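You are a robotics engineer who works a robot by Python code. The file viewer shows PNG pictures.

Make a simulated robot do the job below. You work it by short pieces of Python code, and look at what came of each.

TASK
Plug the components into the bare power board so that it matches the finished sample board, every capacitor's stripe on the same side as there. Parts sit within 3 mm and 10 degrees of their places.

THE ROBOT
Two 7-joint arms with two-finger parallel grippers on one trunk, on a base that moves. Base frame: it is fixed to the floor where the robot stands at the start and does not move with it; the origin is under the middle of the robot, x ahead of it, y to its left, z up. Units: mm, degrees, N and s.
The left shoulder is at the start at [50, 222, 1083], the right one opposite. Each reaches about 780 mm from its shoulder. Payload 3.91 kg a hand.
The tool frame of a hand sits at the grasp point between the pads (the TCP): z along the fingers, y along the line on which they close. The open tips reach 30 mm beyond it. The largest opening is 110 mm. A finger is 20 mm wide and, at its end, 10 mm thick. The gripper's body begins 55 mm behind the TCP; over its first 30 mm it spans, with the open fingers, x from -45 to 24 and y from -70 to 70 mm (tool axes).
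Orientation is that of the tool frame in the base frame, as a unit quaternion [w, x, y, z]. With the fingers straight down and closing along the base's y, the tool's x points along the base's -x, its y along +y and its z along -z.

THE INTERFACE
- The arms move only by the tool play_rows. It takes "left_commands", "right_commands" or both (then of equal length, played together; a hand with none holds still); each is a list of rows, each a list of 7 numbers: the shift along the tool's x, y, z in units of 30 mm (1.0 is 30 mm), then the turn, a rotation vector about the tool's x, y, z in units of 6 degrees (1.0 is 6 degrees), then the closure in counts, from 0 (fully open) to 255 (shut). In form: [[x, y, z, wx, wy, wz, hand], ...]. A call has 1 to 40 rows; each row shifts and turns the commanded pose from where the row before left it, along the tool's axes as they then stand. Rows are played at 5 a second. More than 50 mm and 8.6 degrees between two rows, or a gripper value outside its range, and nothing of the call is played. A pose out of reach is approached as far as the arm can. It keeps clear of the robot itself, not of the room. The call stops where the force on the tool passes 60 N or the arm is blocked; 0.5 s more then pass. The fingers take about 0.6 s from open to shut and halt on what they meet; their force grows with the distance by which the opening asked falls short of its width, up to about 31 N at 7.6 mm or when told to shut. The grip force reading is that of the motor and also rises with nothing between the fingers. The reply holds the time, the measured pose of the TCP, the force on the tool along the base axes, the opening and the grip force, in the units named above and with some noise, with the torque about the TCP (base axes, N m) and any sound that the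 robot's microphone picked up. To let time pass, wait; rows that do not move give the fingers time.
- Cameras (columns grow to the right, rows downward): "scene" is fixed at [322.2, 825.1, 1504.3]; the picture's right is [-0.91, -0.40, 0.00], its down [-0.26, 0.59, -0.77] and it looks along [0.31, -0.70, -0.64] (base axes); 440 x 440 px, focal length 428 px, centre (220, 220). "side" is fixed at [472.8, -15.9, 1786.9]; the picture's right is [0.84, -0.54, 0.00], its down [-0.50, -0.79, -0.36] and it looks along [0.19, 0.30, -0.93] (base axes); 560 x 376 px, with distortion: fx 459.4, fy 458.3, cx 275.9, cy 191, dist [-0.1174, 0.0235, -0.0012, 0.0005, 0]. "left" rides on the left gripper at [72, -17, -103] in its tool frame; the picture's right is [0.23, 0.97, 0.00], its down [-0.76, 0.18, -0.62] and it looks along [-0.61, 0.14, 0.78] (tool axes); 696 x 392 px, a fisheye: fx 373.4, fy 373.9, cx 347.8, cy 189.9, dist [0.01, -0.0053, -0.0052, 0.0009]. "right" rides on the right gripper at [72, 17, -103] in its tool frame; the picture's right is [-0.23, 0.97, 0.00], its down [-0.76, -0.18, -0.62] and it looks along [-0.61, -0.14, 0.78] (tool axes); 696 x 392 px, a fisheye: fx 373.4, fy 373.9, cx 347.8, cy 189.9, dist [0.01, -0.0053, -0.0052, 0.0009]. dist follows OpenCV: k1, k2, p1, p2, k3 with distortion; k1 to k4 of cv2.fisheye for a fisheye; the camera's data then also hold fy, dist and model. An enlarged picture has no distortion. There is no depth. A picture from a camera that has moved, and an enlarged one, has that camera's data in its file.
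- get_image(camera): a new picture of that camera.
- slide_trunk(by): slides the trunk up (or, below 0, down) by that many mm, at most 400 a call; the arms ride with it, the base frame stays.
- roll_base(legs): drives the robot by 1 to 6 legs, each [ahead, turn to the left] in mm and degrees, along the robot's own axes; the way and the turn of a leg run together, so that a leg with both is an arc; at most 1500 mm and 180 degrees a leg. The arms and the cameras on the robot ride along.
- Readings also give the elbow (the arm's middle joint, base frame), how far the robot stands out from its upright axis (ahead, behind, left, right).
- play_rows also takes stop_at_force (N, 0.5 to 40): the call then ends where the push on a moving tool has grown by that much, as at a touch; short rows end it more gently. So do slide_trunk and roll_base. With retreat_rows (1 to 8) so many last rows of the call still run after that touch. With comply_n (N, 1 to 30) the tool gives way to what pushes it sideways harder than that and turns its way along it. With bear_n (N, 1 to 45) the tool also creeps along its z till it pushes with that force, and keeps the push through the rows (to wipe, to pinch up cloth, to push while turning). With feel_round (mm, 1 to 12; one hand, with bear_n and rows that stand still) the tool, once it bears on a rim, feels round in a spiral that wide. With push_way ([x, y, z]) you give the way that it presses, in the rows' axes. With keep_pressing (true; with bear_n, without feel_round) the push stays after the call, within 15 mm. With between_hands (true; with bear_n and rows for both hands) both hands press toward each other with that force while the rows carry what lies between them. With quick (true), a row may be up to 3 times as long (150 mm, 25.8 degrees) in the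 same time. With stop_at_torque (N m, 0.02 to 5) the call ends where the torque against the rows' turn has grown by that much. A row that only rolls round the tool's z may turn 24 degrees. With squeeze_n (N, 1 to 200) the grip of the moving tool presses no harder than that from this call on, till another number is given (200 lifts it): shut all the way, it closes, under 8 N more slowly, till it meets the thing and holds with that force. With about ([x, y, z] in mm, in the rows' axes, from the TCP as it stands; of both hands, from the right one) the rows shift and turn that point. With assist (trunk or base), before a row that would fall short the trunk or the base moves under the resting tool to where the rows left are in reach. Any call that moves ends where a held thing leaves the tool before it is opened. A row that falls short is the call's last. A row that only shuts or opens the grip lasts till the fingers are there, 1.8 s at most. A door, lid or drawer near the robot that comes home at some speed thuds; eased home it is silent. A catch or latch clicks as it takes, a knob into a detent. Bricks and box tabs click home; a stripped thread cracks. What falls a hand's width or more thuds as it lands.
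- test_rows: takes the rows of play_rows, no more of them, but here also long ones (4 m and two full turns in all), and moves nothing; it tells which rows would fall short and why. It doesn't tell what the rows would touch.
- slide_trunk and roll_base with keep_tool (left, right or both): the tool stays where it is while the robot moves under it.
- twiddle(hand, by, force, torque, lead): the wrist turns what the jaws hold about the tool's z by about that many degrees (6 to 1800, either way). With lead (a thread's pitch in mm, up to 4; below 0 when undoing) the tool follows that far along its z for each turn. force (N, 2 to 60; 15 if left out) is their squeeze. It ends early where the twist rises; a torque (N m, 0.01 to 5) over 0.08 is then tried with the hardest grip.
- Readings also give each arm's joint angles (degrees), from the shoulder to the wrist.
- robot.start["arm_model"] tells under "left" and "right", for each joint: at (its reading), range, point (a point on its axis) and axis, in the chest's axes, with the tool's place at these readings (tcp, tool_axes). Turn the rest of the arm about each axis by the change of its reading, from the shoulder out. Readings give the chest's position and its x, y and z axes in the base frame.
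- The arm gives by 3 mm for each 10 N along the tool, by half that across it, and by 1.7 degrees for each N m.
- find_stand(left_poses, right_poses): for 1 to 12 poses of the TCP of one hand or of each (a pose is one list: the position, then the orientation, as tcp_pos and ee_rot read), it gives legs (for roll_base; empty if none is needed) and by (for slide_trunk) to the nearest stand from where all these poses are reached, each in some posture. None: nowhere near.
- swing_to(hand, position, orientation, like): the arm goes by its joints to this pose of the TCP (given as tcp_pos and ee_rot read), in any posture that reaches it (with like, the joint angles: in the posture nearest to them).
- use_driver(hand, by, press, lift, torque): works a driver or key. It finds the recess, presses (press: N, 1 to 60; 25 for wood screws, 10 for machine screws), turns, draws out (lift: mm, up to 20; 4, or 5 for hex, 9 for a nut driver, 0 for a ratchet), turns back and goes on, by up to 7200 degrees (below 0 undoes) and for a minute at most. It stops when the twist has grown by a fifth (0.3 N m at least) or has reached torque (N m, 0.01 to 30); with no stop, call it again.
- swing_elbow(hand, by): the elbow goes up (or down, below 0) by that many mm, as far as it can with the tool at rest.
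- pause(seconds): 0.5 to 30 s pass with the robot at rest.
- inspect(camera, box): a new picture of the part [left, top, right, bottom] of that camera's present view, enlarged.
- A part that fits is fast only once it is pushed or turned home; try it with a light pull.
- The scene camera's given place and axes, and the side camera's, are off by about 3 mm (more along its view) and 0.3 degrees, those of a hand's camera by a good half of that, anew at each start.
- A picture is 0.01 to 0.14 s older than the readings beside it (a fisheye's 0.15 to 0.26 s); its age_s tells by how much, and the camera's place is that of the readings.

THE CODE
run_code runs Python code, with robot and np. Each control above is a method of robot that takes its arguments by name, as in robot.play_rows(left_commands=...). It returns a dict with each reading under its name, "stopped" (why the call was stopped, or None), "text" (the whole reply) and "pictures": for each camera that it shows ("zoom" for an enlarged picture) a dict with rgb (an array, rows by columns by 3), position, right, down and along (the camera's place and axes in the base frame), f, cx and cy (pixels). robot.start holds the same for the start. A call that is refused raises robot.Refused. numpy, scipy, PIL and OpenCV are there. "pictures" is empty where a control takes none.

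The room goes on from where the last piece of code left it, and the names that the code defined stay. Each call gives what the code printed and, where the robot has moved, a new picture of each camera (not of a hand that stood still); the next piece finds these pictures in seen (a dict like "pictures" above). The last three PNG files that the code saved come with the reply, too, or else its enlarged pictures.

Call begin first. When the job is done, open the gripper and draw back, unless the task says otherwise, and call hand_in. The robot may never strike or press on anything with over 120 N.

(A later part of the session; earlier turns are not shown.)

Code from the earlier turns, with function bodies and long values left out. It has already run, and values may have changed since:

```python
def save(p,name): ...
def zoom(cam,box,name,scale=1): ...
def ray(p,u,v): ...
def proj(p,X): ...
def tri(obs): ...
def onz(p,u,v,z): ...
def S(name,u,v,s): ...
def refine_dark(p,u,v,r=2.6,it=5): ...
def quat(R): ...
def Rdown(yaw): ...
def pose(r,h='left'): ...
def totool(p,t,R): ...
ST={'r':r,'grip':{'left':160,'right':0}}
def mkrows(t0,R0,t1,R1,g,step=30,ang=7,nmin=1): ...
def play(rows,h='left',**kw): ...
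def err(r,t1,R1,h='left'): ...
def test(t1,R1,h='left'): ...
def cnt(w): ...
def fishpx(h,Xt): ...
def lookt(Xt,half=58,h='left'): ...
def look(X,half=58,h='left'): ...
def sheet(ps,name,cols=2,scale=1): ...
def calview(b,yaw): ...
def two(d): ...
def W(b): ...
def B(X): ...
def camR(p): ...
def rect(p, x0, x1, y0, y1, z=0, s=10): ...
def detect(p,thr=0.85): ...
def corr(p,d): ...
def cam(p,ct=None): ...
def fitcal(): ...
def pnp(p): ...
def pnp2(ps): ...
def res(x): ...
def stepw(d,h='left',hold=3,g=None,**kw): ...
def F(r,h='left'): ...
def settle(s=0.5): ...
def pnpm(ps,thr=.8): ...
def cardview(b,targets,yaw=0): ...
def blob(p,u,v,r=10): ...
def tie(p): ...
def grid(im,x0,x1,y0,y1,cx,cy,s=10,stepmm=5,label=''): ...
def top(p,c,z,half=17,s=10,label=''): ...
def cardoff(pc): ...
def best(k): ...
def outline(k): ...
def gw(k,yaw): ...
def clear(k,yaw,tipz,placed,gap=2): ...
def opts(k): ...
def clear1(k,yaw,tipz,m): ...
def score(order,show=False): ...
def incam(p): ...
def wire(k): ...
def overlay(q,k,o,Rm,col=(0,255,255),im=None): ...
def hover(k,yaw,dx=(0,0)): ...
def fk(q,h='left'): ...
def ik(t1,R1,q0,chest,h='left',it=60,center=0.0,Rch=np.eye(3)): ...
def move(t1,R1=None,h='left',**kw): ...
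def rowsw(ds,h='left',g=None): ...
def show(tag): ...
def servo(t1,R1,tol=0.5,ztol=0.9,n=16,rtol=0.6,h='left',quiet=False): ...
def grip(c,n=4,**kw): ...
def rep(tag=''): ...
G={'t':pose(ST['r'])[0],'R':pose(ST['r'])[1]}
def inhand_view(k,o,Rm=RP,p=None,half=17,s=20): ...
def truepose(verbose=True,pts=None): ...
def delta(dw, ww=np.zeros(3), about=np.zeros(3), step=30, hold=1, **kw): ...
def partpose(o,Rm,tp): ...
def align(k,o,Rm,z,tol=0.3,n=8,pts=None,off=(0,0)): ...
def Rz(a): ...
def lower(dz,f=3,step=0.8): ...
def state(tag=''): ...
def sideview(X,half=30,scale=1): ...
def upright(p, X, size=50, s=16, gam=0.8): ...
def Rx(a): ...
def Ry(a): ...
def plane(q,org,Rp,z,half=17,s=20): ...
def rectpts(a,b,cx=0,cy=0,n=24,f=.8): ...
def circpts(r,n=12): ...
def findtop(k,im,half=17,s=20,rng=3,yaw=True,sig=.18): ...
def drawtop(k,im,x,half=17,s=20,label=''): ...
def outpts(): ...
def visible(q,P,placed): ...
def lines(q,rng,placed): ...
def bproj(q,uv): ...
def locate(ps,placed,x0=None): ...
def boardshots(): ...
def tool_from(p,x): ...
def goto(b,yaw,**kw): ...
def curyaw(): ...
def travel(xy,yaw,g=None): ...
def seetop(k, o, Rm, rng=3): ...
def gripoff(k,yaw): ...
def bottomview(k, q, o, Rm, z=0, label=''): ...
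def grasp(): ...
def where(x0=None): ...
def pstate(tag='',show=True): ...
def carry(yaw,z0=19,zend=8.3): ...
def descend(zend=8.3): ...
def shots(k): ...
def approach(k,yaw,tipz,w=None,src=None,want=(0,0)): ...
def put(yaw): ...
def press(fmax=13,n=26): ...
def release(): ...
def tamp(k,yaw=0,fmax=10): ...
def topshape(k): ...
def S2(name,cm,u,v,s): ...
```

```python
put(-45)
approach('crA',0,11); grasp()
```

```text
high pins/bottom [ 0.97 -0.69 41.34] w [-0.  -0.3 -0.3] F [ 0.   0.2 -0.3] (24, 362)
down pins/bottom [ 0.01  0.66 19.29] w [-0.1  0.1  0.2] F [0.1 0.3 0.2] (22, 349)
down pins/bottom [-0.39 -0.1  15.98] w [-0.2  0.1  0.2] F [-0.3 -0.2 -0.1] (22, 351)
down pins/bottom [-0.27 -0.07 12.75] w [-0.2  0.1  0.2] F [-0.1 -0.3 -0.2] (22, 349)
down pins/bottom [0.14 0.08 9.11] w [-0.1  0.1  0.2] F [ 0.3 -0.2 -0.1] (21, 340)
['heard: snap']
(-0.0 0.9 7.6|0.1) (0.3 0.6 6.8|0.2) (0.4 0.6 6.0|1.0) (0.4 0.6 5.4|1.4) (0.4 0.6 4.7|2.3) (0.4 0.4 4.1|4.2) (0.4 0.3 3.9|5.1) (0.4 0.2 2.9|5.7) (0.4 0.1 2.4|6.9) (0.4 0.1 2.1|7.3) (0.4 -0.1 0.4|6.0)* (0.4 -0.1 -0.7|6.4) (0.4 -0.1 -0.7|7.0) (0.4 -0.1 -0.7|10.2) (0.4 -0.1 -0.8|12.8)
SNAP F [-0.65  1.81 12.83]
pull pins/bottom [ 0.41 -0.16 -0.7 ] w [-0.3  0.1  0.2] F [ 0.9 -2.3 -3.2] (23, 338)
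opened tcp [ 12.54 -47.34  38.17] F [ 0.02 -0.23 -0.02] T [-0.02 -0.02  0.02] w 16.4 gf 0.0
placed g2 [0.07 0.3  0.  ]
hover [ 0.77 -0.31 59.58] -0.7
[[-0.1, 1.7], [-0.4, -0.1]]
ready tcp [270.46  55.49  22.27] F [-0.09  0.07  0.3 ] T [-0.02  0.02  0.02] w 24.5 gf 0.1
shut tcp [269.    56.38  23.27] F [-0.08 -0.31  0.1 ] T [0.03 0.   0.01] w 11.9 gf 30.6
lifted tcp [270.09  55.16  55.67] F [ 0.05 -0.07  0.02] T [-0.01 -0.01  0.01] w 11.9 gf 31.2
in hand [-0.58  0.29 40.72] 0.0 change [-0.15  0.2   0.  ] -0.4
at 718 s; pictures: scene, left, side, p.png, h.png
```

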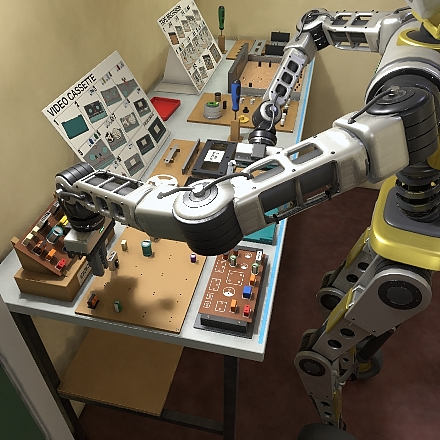

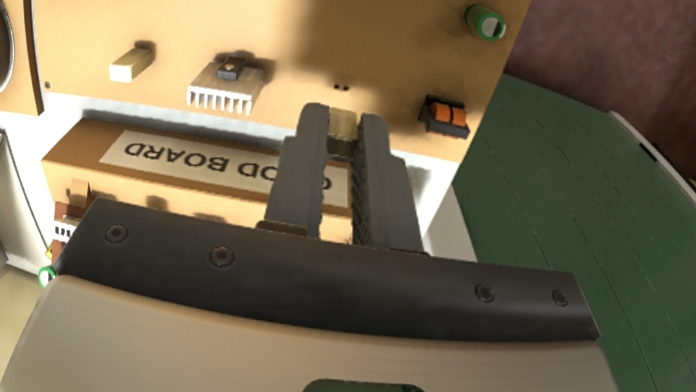

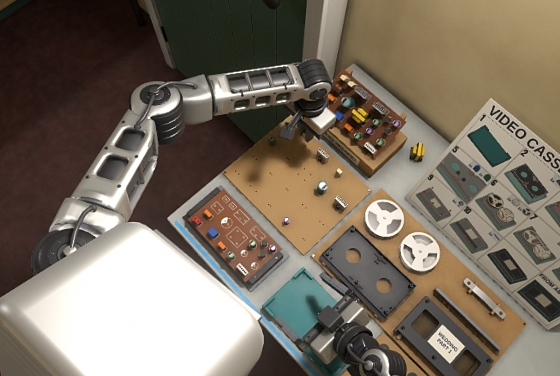

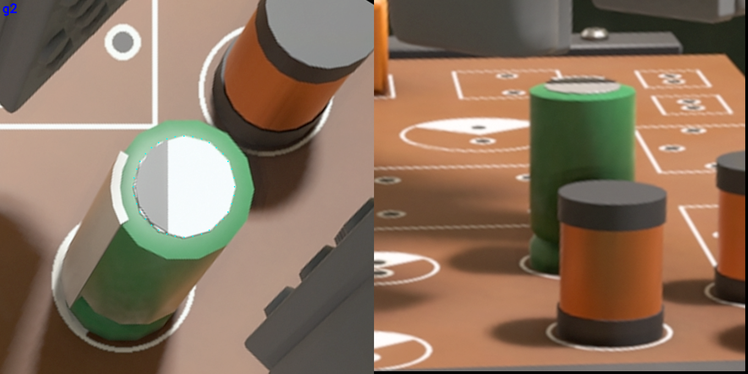

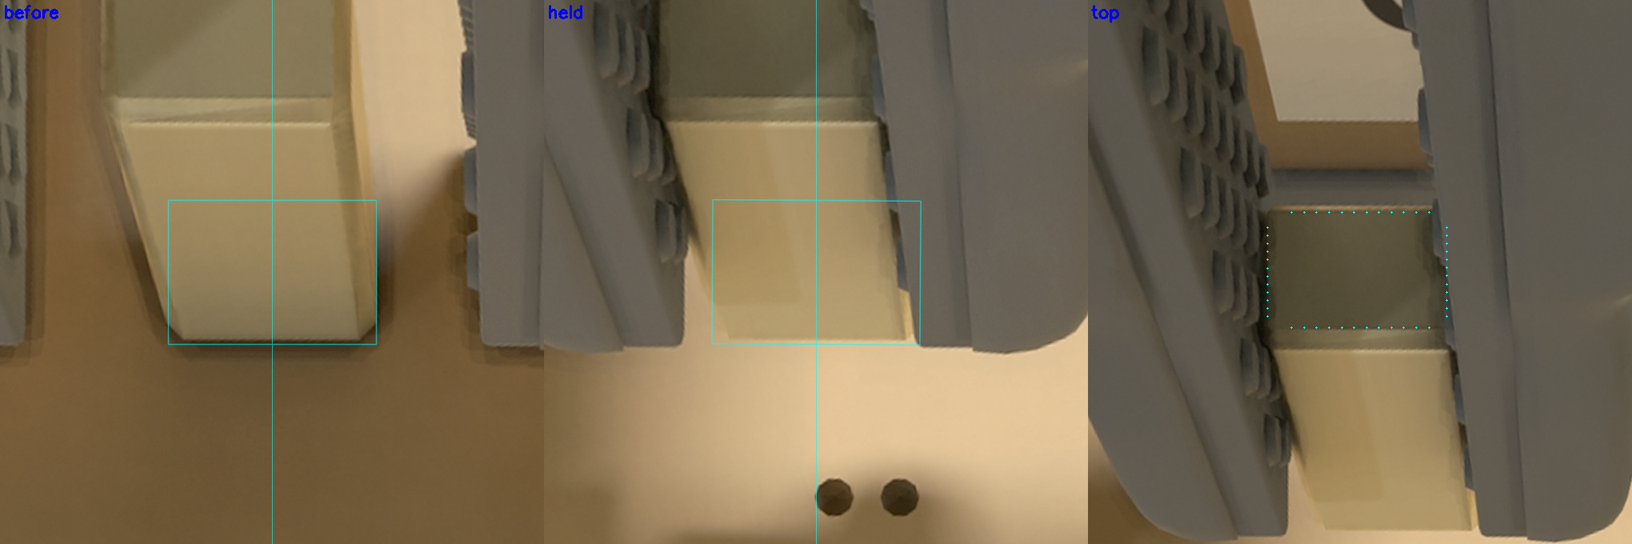

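```python
G['Rm']=G['Rm0'].copy(); G['o'][1]=0.2
put(0)
approach('g3',0,8.5); grasp()
```

```text
high pins/bottom [ 1.96  0.08 40.66] w [ 0.  -0.1  0.1] F [-0.2 -0.1 -0.2] (19, 302)
down pins/bottom [ 0.5   0.41 19.04] w [ 0.1 -0.1  0.1] F [-0.1 -0.1  0. ] (20, 291)
down pins/bottom [ 0.12  0.45 15.07] w [ 0.  -0.1  0.1] F [-0.3 -0.1 -0.4] (20, 281)
down pins/bottom [ 0.21  0.32 10.99] w [ 0.1 -0.1  0.1] F [0.2 0.1 0. ] (18, 270)
down pins/bottom [ 0.59 -0.41  8.78] w [ 0.1 -0.2  0.1] F [ 0.3 -0.4  0.1] (18, 268)
down pins/bottom [-0.24  0.39  8.34] w [ 0.1 -0.2  0.1] F [ 0. -0.  0.] (18, 264)
down pins/bottom [-0.05 -0.49  7.85] w [ 0.1 -0.2  0.1] F [ 0. -0.  0.] (18, 264)
down pins/bottom [ 0.03 -0.54  8.54] w [ 0.1 -0.2  0.1] F [-0.1  0.2 -0.5] (18, 264)
down pins/bottom [-0.22  0.34  9.01] w [ 0.1 -0.2  0.1] F [-0.1 -0.1  0.1] (18, 266)
['heard: snap']
(-0.2 0.4 8.0|-0.2) (0.4 0.3 6.5|0.4) (0.4 0.4 5.8|0.3) (0.4 0.3 5.2|1.4) (0.4 0.3 4.3|2.8) (0.4 0.3 3.9|4.4) (0.4 0.2 3.0|5.6) (0.4 0.2 2.5|6.7) (0.4 0.1 2.2|7.2) (0.4 -0.0 0.8|6.0) (0.4 -0.1 0.0|5.7)* (0.4 -0.1 -0.7|7.1) (0.4 -0.1 -0.8|9.8) (0.4 -0.1 -0.8|9.8) (0.4 -0.1 -0.8|12.3)
SNAP F [-1.04 -0.57 12.29]
pull pins/bottom [ 0.39 -0.1  -0.75] w [ 0.  -0.2  0.1] F [ 1.5 -1.1 -2.4] (18, 263)
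opened tcp [40.15 72.21 41.27] F [ 0.11 -0.19 -0.65] T [ 0.03 -0.03  0.02] w 17.3 gf 0.0
placed crA [-0.85 -0.3   2.63]
hover [ 0.02  0.52 56.68] 0.0
[[0.0, 0.4], [0.3, 0.2]]
ready tcp [216.1  109.75  20.77] F [ 0.04 -0.08 -0.35] T [ 0.02 -0.    0.  ] w 24.8 gf 0.1
shut tcp [216.2  109.73  20.77] F [-0.23  0.05 -0.15] T [ 0.01 -0.02  0.01] w 11.6 gf 31.4
lifted tcp [215.31 110.41  50.87] F [-0.05  0.01  0.07] T [ 0.01 -0.01  0.01] w 11.6 gf 30.4
in hand [ 0.22  0.27 38.62] 0.0 change [-0.08 -0.03  0.  ] 0.0
at 778 s; pictures: scene, left, side, p.png, h.png
```

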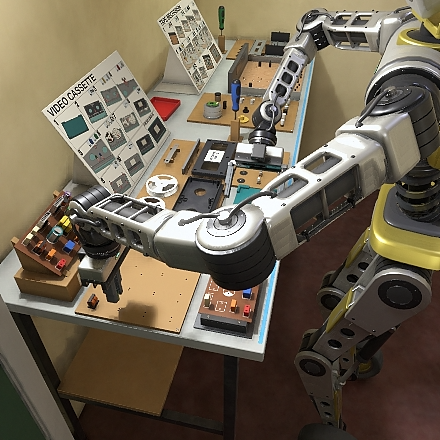

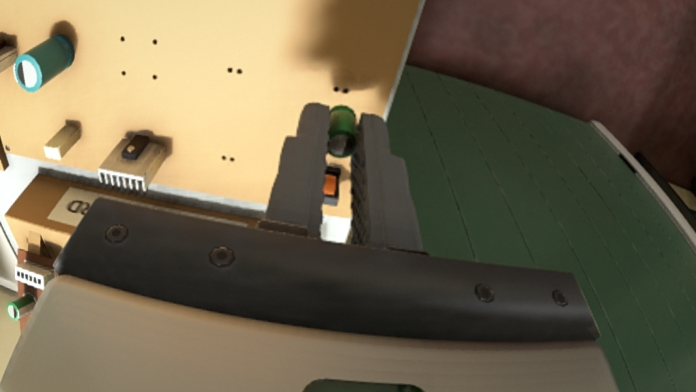

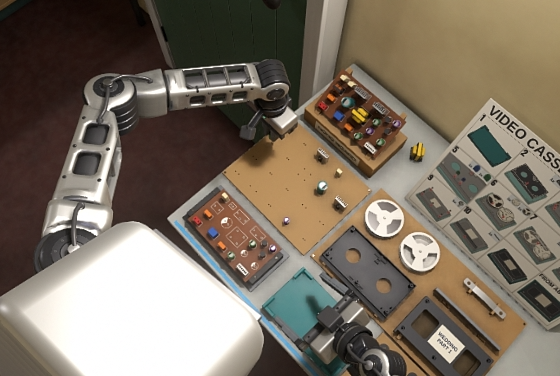

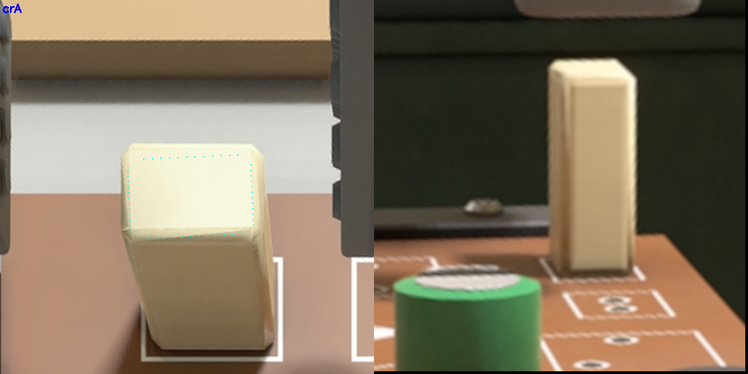

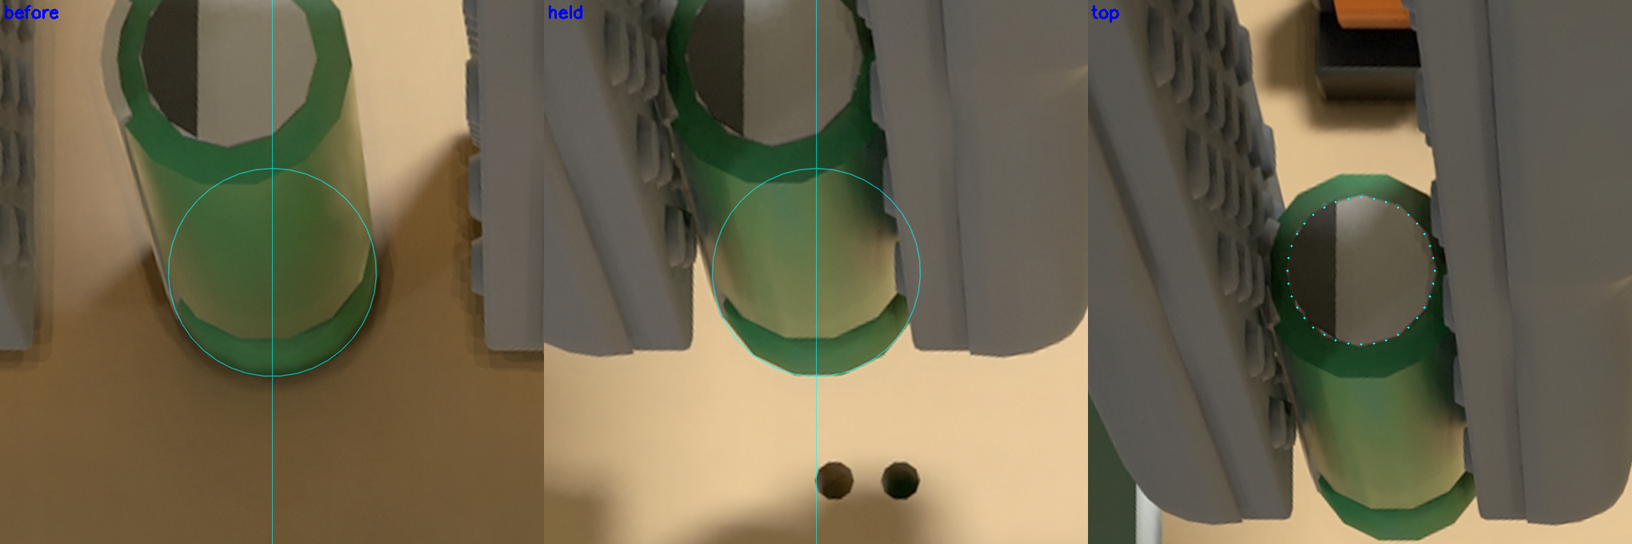

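```python
put(0)
approach('p1',-180,4); print(ST['r']['left_joint angles']); grasp()
```

```text
high pins/bottom [-0.79  0.18 42.14] w [-0.  -0.1  0.2] F [ 0.1  0.4 -0.3] (22, 429)
down pins/bottom [ 1.32  0.35 19.49] w [-0.  -0.1  0.2] F [-0.1 -0.3  0.6] (21, 406)
down pins/bottom [ 0.39  0.19 15.5 ] w [-0.  -0.2  0.2] F [-0.1  0.   0.4] (20, 400)
down pins/bottom [-0.44  0.1  12.42] w [-0.  -0.2  0.2] F [ 0.  -0.2 -0. ] (18, 397)
down pins/bottom [-0.43  0.3   8.37] w [ 0.  -0.2  0.2] F [-0.1  0.1 -0.1] (18, 385)
down pins/bottom [-0.14 -0.31  8.05] w [ 0.  -0.2  0.2] F [-0.4 -0.1  0. ] (18, 388)
['heard: snap']
(-0.1 -0.3 7.1|-0.5) (0.2 -0.4 6.1|0.1) (0.3 -0.4 5.0|1.1) (0.3 -0.3 4.4|2.1) (0.3 -0.3 4.1|2.7) (0.3 -0.2 3.5|4.3) (0.3 -0.1 3.3|5.4) (0.3 0.0 2.4|6.3) (0.3 0.0 1.9|7.0) (0.3 0.0 1.6|7.6) (0.3 0.0 -0.1|6.1)* (0.4 0.0 -1.1|6.2) (0.4 0.0 -1.2|7.7) (0.4 0.0 -1.2|11.0)
SNAP F [-0.96  1.87 10.97]
pull pins/bottom [ 0.37  0.01 -1.19] w [-0.  -0.1  0.2] F [ 0.1 -0.3 -3.2] (16, 337)
opened tcp [-15.19 -83.11  38.77] F [ 0.18  0.09 -0.34] T [ 0.01 -0.01  0.01] w 16.2 gf 0.1
placed g3 [-0.26 -0.18  0.  ]
hover [ 0.5   1.01 50.73] 0.0
[[-0.1, 0.7], [-0.1, -0.4], [0.0, -0.5], [-0.1, 0.5], [-0.0, -0.1]]
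ready tcp [105.94 -55.55  16.57] F [ 0.03 -0.08  0.13] T [0.   0.01 0.01] w 25.5 gf 0.0
[67.7, 52.4, -96.0, 105.6, 69.7, -71.5, -111.6]
shut tcp [105.94 -55.55  16.57] F [-0.11 -0.07  0.17] T [-0.   -0.01  0.03] w 11.3 gf 31.0
lifted tcp [104.94 -54.95  47.97] F [ 0.03 -0.34  0.09] T [-0.07  0.03  0.  ] w 11.3 gf 30.8
in hand [-0.16  0.   34.1 ] 0.0 change [-0.12 -0.03  0.  ] 0.0
at 839 s; pictures: scene, left, side, p.png, h.png
```

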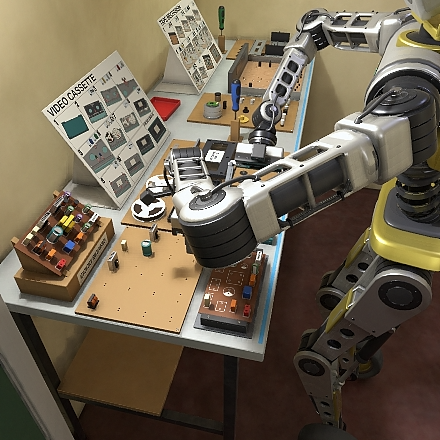

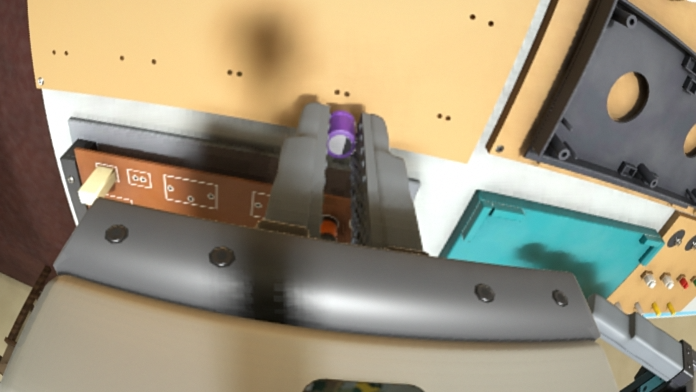

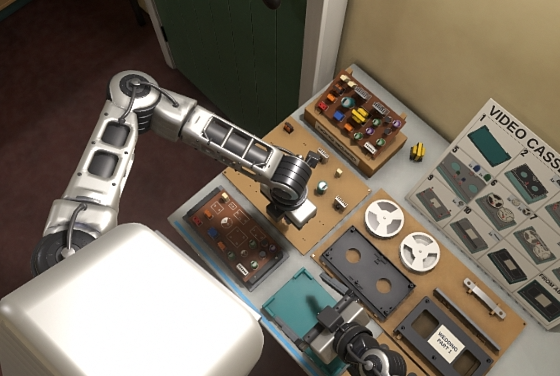

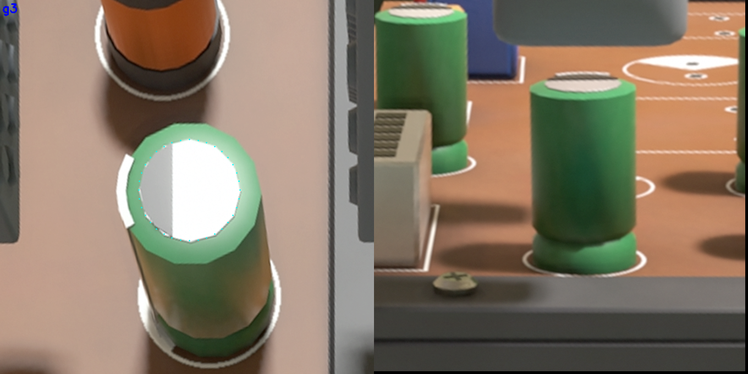

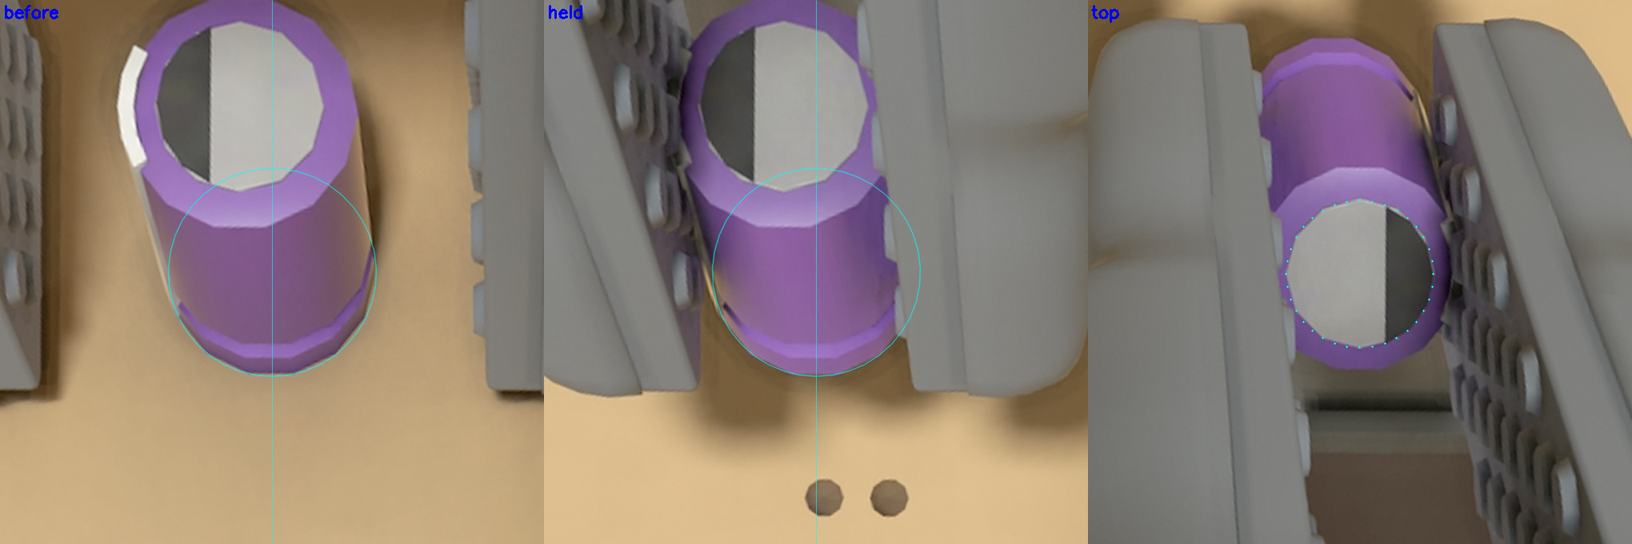

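```python
G['Rm']=G['Rm']@Rz(180); G['o'][1]=0.1
put(0)
approach('teal',-180,12); print(ST['r']['left_joint angles']); grasp()
```

```text
high pins/bottom [ 0.79 -0.66 41.38] w [-0.1  0.1  0.2] F [ 0.1 -0.3 -0.2] (18, 417)
down pins/bottom [-0.09  0.67 19.1 ] w [ 0.1 -0.1 -0.1] F [ 0.   0.2 -0. ] (17, 381)
down pins/bottom [ 0.18  0.77 15.86] w [ 0.1 -0.1 -0.1] F [0.2 0.  0.5] (17, 383)
down pins/bottom [ 0.44  0.01 12.27] w [ 0.1 -0.1 -0.1] F [-0.1 -0.5  0.2] (15, 368)
down pins/bottom [-0.49 -0.05  8.3 ] w [ 0.1 -0.1 -0.1] F [ 0.1 -0.3 -0.2] (14, 350)
down pins/bottom [-0.13 -0.02  8.99] w [ 0.1 -0.1 -0.1] F [-0.2  0.2 -0.1] (14, 354)
['heard: snap']
(0.1 -1.1 8.0|0.3) (0.1 -0.1 7.1|-0.0) (0.1 -0.0 6.4|1.2) (0.1 -0.1 5.6|2.3) (0.1 -0.2 4.8|3.7) (0.1 -0.2 4.6|4.9) (0.1 -0.2 3.7|5.7) (0.1 -0.2 3.2|6.9) (0.1 -0.2 2.9|7.7) (0.1 -0.2 0.8|6.3)* (0.1 -0.2 0.1|6.0) (0.1 -0.2 0.0|10.2) (0.1 -0.2 0.0|12.6)
SNAP F [-1.55  1.6  12.58]
pull pins/bottom [ 0.07 -0.21  0.06] w [ 0.1 -0.1 -0.1] F [ 0.2 -0.8 -3.1] (14, 329)
opened tcp [-13.46 -48.12  34.77] F [ 0.06 -0.04 -0.86] T [-0.01  0.05  0.03] w 16.6 gf 0.0
placed p1 [ 0.13 -0.24  0.  ]
hover [-1.1   0.52 65.93] 0.0
[[0.8, -0.6], [-0.5, -0.1]]
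ready tcp [215.63 -55.14  25.67] F [ 0.04  0.27 -0.03] T [ 0.04 -0.02 -0.02] w 34.6 gf 0.1
[69.1, 41.0, -89.7, 76.9, 77.3, -73.5, -131.2]
shut tcp [216.22 -54.74  25.47] F [-0.12 -0.14 -0.09] T [ 0.02 -0.01  0.01] w 20.1 gf 30.6
lifted tcp [215.82 -54.67  55.67] F [-0.02  0.04 -0.36] T [-0.01  0.01 -0.03] w 20.1 gf 30.8
in hand [-1.42  0.14 42.44] 0.0 change [-0.92  0.09  0.  ] 0.0
at 897 s; pictures: scene, left, side, p.png, h.png
```

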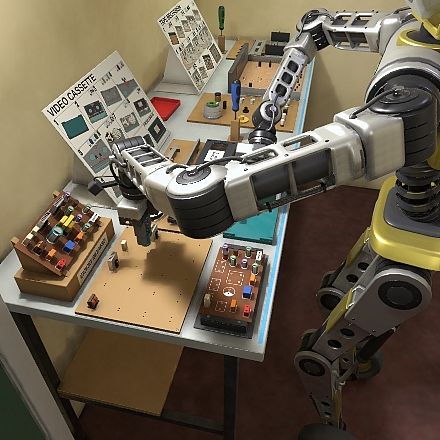

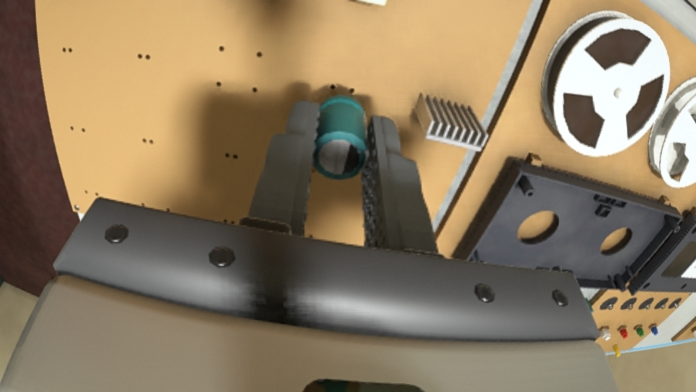

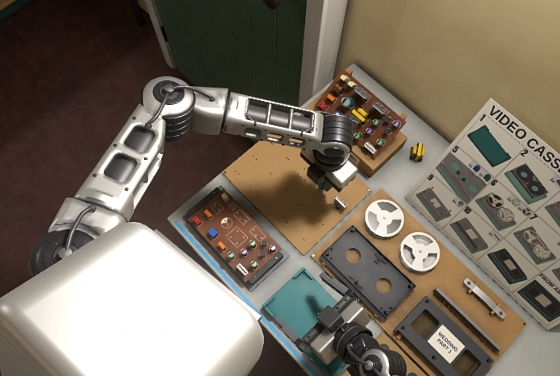

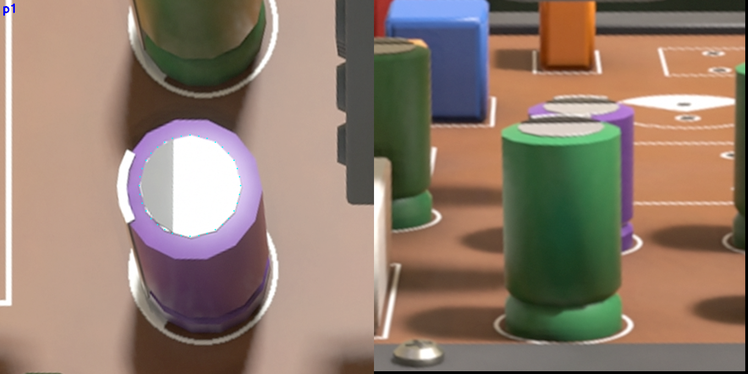

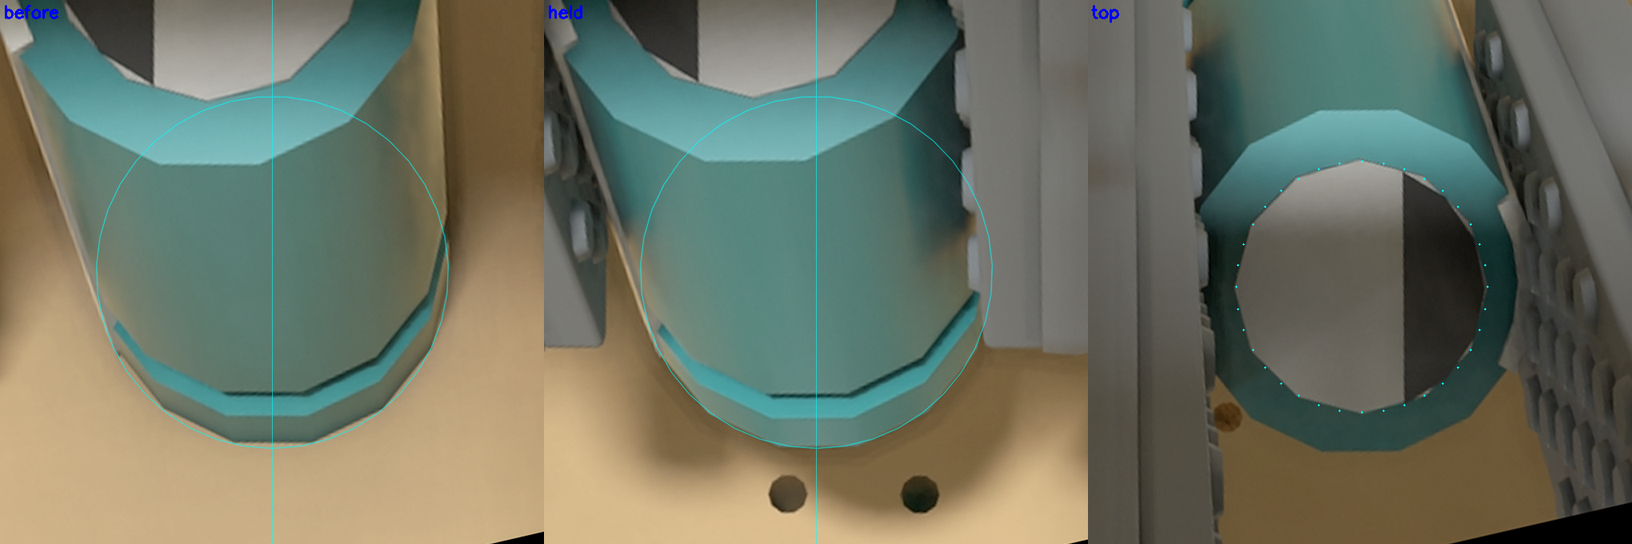

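```python
G['Rm']=G['Rm']@Rz(180); G['o'][0]+=0.15
put(0)
approach('hsA',0,14,want=(3,0)); grasp()
```

```text
high pins/bottom [ 0.44  0.75 41.5 ] w [-0.1 -0.3 -0.2] F [-0.  -0.4 -0.3] (15, 357)
down pins/bottom [ 0.55 -0.4  19.32] w [-0.2  0.2  0.3] F [ 0.   0.2 -0.1] (12, 335)
down pins/bottom [ 0.59 -0.42 16.2 ] w [-0.2  0.2  0.3] F [-0.5 -0.2 -0.1] (12, 331)
down pins/bottom [-0.08 -0.02 13.04] w [-0.2  0.2  0.3] F [ 0.4 -0.3 -0.2] (12, 331)
down pins/bottom [ 0.12 -0.12  9.  ] w [-0.2  0.2  0.3] F [ 0.3  0.2 -0.2] (11, 325)
['heard: snap']
(0.1 -0.1 7.9|-0.0) (0.1 -0.2 6.8|0.2) (0.3 -0.2 6.2|1.2) (0.3 -0.2 5.2|1.4) (0.3 -0.3 4.7|3.0) (0.3 -0.3 4.3|4.6) (0.3 -0.3 4.2|5.2) (0.3 -0.2 2.7|5.1) (0.3 -0.2 2.3|7.3) (0.3 -0.2 2.1|7.9) (0.3 -0.2 0.3|6.0)* (0.3 -0.2 -0.6|6.6) (0.3 -0.2 -0.6|10.7)
SNAP F [-1.    0.82 10.71]
pull pins/bottom [ 0.31 -0.2  -0.63] w [-0.1  0.   0.1] F [ 0.3 -0.7 -3.3] (11, 326)
opened tcp [ 2.75 30.03 42.27] F [-0.09  0.07 -0.39] T [ 0.    0.   -0.03] w 25.1 gf 0.0
placed teal [ 0.04 -0.19  0.  ]
hover [ 3.06 -0.04 65.73] 0.2
[[-0.0, -0.4], [0.3, -0.5], [0.4, 0.5], [0.3, -0.4], [-0.5, 0.8], [0.0, 0.0]]
ready tcp [272.68   0.52  26.37] F [-0.09  0.08  0.13] T [ 0.01  0.01 -0.03] w 42.2 gf 0.0
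shut tcp [272.6    0.64  26.37] F [0.22 0.04 0.04] T [0.02 0.02 0.01] w 29.1 gf 30.5
lifted tcp [272.97  -1.16  58.97] F [-0.   -0.06 -0.08] T [-0.    0.03 -0.01] w 29.1 gf 30.9
in hand [ 4.34  1.14 44.05] -0.0 change [1.34 0.95 0.  ] -0.2
at 956 s; pictures: scene, left, side, p.png, h.png
```

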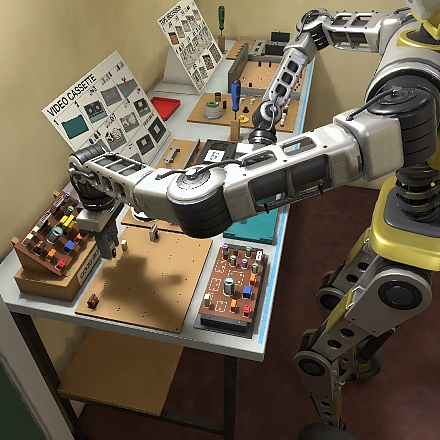

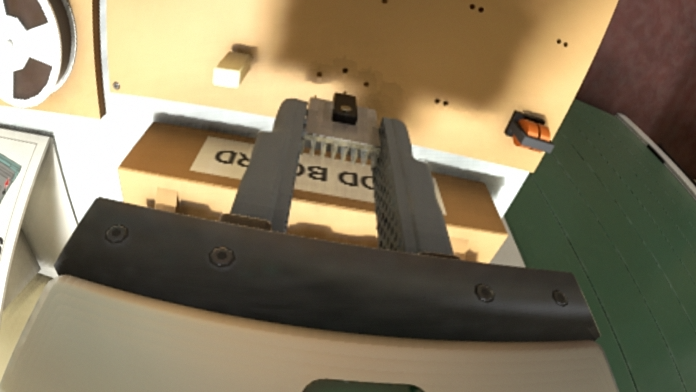

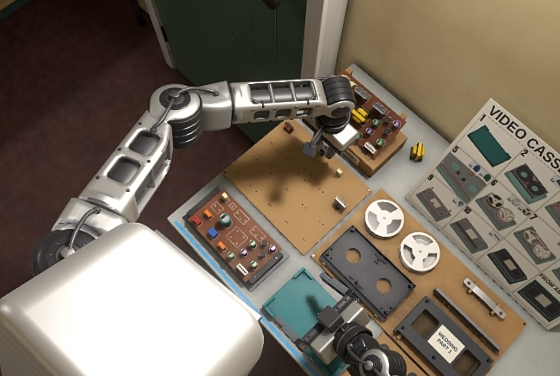

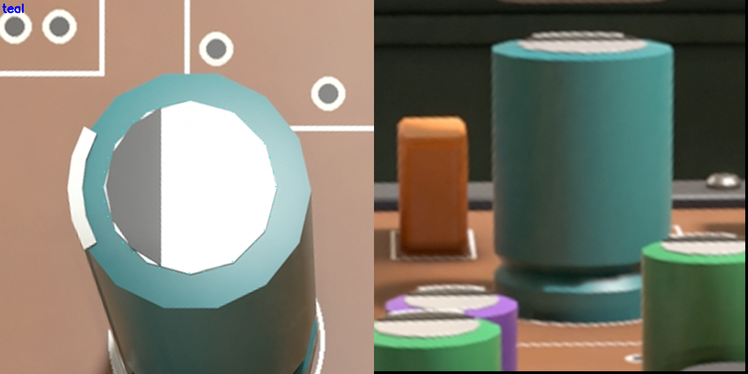

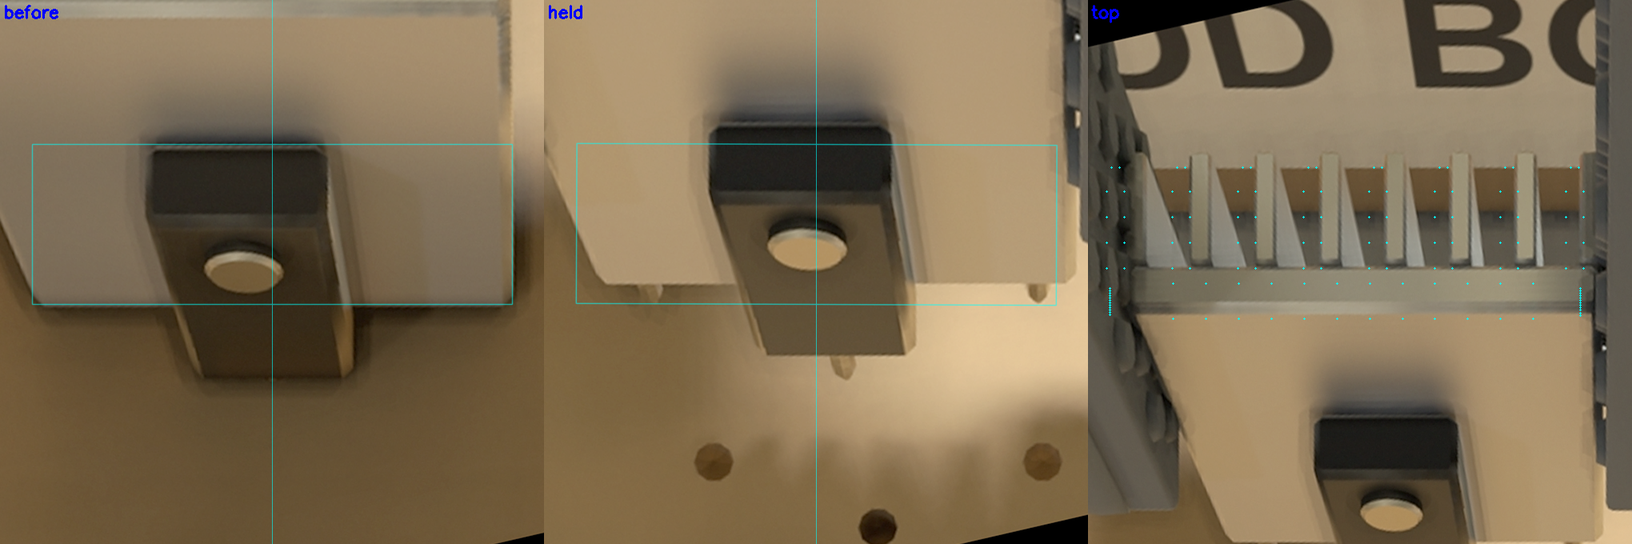

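```python
G['o']=np.array([2.95,-0.05,44.05]); G['Rm']=G['Rm0'].copy()
put(0)
approach('crB',-90,11); grasp()
```

```text
high pins/bottom [-0.74 -0.87 40.96] w [-0.2  0.1 -0.4] F [-0.1 -0.1 -0.2] (15, 353)
down pins/bottom [ 0.83  0.75 19.  ] w [ 0.4 -0.3  0. ] F [ 0.5 -0.3 -0.1] (16, 339)
down pins/bottom [ 0.29  0.04 16.29] w [ 0.4 -0.3  0. ] F [-0.3  0.  -0.1] (15, 338)
down pins/bottom [ 0.01  0.03 12.71] w [ 0.4 -0.3  0. ] F [ 0.2  0.2 -0.2] (16, 327)
down pins/bottom [-0.22  0.18  8.71] w [ 0.4 -0.3  0. ] F [-0.1 -0.1 -0.3] (13, 327)
['heard: snap']
(-0.3 0.3 7.6|-0.7) (0.2 0.1 6.9|0.6) (0.2 0.1 6.2|1.5) (0.2 0.1 5.5|2.3) (0.2 0.1 4.9|4.0) (0.2 0.1 4.6|4.7) (0.3 0.1 3.7|5.6) (0.3 0.1 3.3|6.5) (0.3 0.1 3.0|7.0) (0.3 0.1 1.4|6.2)* (0.3 0.1 0.4|6.2) (0.3 0.1 0.2|7.6) (0.3 0.1 0.2|10.4) (0.3 0.1 0.1|13.0)
SNAP F [-1.84  2.06 13.05]
pull pins/bottom [0.28 0.11 0.15] w [ 0.3 -0.2  0.1] F [ 0.2 -0.4 -3.1] (11, 321)
opened tcp [38.66 17.53 44.97] F [ 0.3  -0.2  -0.36] T [-0.04  0.03  0.02] w 33.3 gf 0.1
placed hsA [-0.14 -0.    0.01]
hover [ 0.08  0.41 59.23] 0.2
[[-0.0, 0.3], [-0.6, -0.4], [-0.9, -0.4], [-0.4, -0.2]]
ready tcp [269.7  -54.48  23.67] F [-0.16 -0.37  0.19] T [ 0.    0.01 -0.01] w 21.3 gf 0.1
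shut tcp [270.47 -55.24  21.27] F [-0.03 -0.11  0.31] T [-0.01 -0.01 -0.04] w 7.9 gf 31.3
lifted tcp [270.56 -56.38  54.37] F [ 0.02  0.24 -0.24] T [-0.01 -0.01 -0.03] w 7.9 gf 31.4
in hand [-0.91  0.69 41.14] 3.9 change [-0.55  0.73  0.  ] 3.8
at 1012 s; pictures: scene, left, side, p.png, h.png
```

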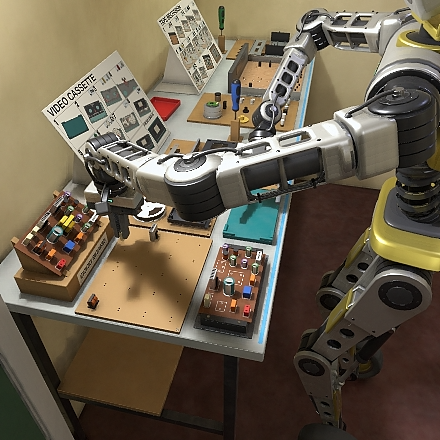

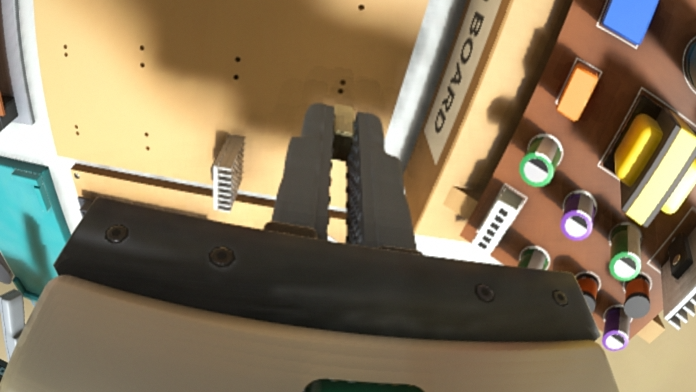

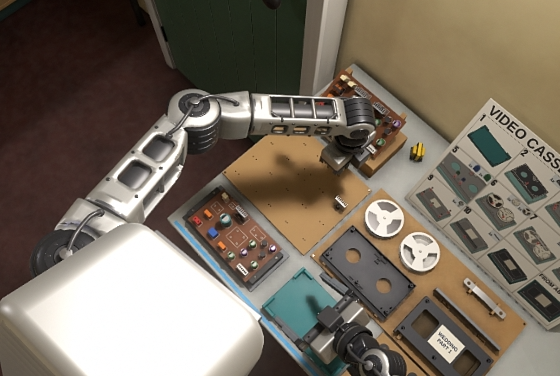

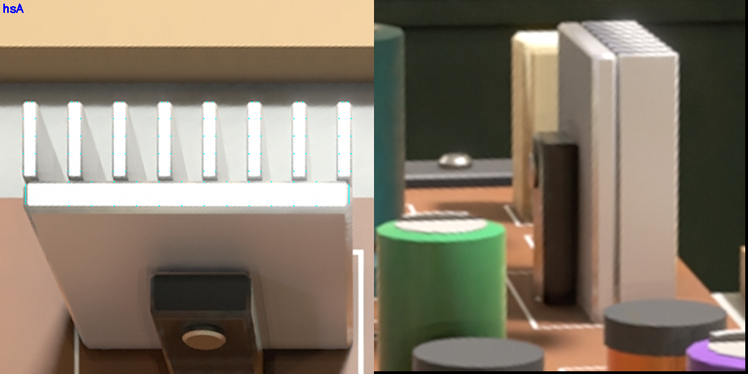

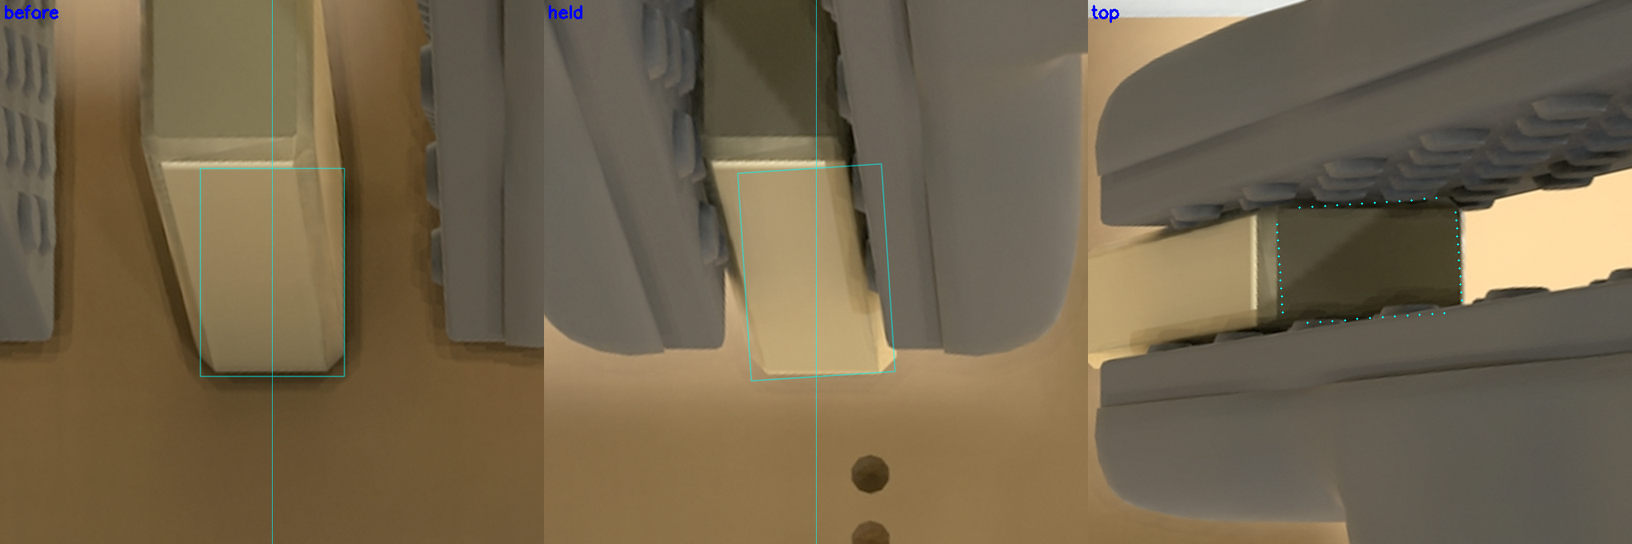

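```python
G['o']=np.array([-0.65,0.22,40.8]); G['Rm']=G['Rm0'].copy()
put(-90)
approach('choke',0,7.5); grasp()
```

```text
high pins/bottom [ 0.74 -0.05 41.6 ] w [ 0.  -0.2  0.2] F [ 0.1 -0.1  0.2] (12, 234)
down pins/bottom [-0.34  0.36 18.65] w [ 0.2  0.4 -0.1] F [-0.4  0.3 -0.1] (6, 199)
down pins/bottom [-0.12 -0.73 15.32] w [ 0.2  0.3 -0.1] F [-0.5 -0.3  0. ] (6, 194)
down pins/bottom [-0.03 -0.05 11.8 ] w [ 0.2  0.3 -0.1] F [ 0.1 -0.4  0.1] (6, 189)
down pins/bottom [0.28 0.43 8.22] w [ 0.2  0.3 -0.1] F [ 0.  -0.1  0.1] (4, 189)
down pins/bottom [-0.58  0.02  8.29] w [ 0.2  0.3 -0.1] F [-0.1  0.  -0.2] (4, 176)
down pins/bottom [-0.18 -0.01  8.26] w [ 0.2  0.3 -0.1] F [-0.  -0.5 -0.3] (4, 180)
['heard: snap']
(-0.2 -0.0 7.3|-0.1) (0.2 -0.1 6.4|0.4) (0.2 0.0 5.6|0.9) (0.2 -0.1 4.6|1.6) (0.2 -0.2 4.5|2.2) (0.2 -0.2 3.8|4.0) (0.2 -0.3 3.6|4.8) (0.2 -0.4 2.7|5.4) (0.2 -0.5 2.2|6.7) (0.2 -0.5 1.6|7.8) (0.2 -0.4 0.1|5.7)* (0.2 -0.4 -0.9|7.6) (0.2 -0.3 -0.9|10.8)
SNAP F [-0.04  1.95 10.85]
pull pins/bottom [ 0.2  -0.36 -0.84] w [-0.   0.2 -0.1] F [ 1.  -1.9 -2.7] (4, 168)
opened tcp [40.22 50.52 40.27] F [ 0.11 -0.16 -0.12] T [-0.03  0.03  0.  ] w 12.8 gf 0.1
placed crB [-0.05 -0.01 -4.25]
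hover [ 0.8   0.28 55.38] 0.5
[[0.9, -0.0], [0.3, -0.6], [0.4, -0.3], [0.3, -0.2]]
ready tcp [270.61 110.63  19.87] F [ 0.12 -0.1  -0.26] T [0.   0.   0.03] w 33.9 gf 0.1
shut tcp [270.59 110.53  19.87] F [ 0.02  0.02 -0.15] T [0.   0.01 0.  ] w 20.7 gf 31.8
lifted tcp [269.28 110.57  51.97] F [-0.21  0.07 -0.16] T [-0.01  0.01 -0.02] w 20.7 gf 30.6
in hand [ 0.47  0.41 37.56] 2.9 change [0.12 0.44 0.  ] 3.7
at 1069 s; pictures: scene, left, side, p.png, h.png
```

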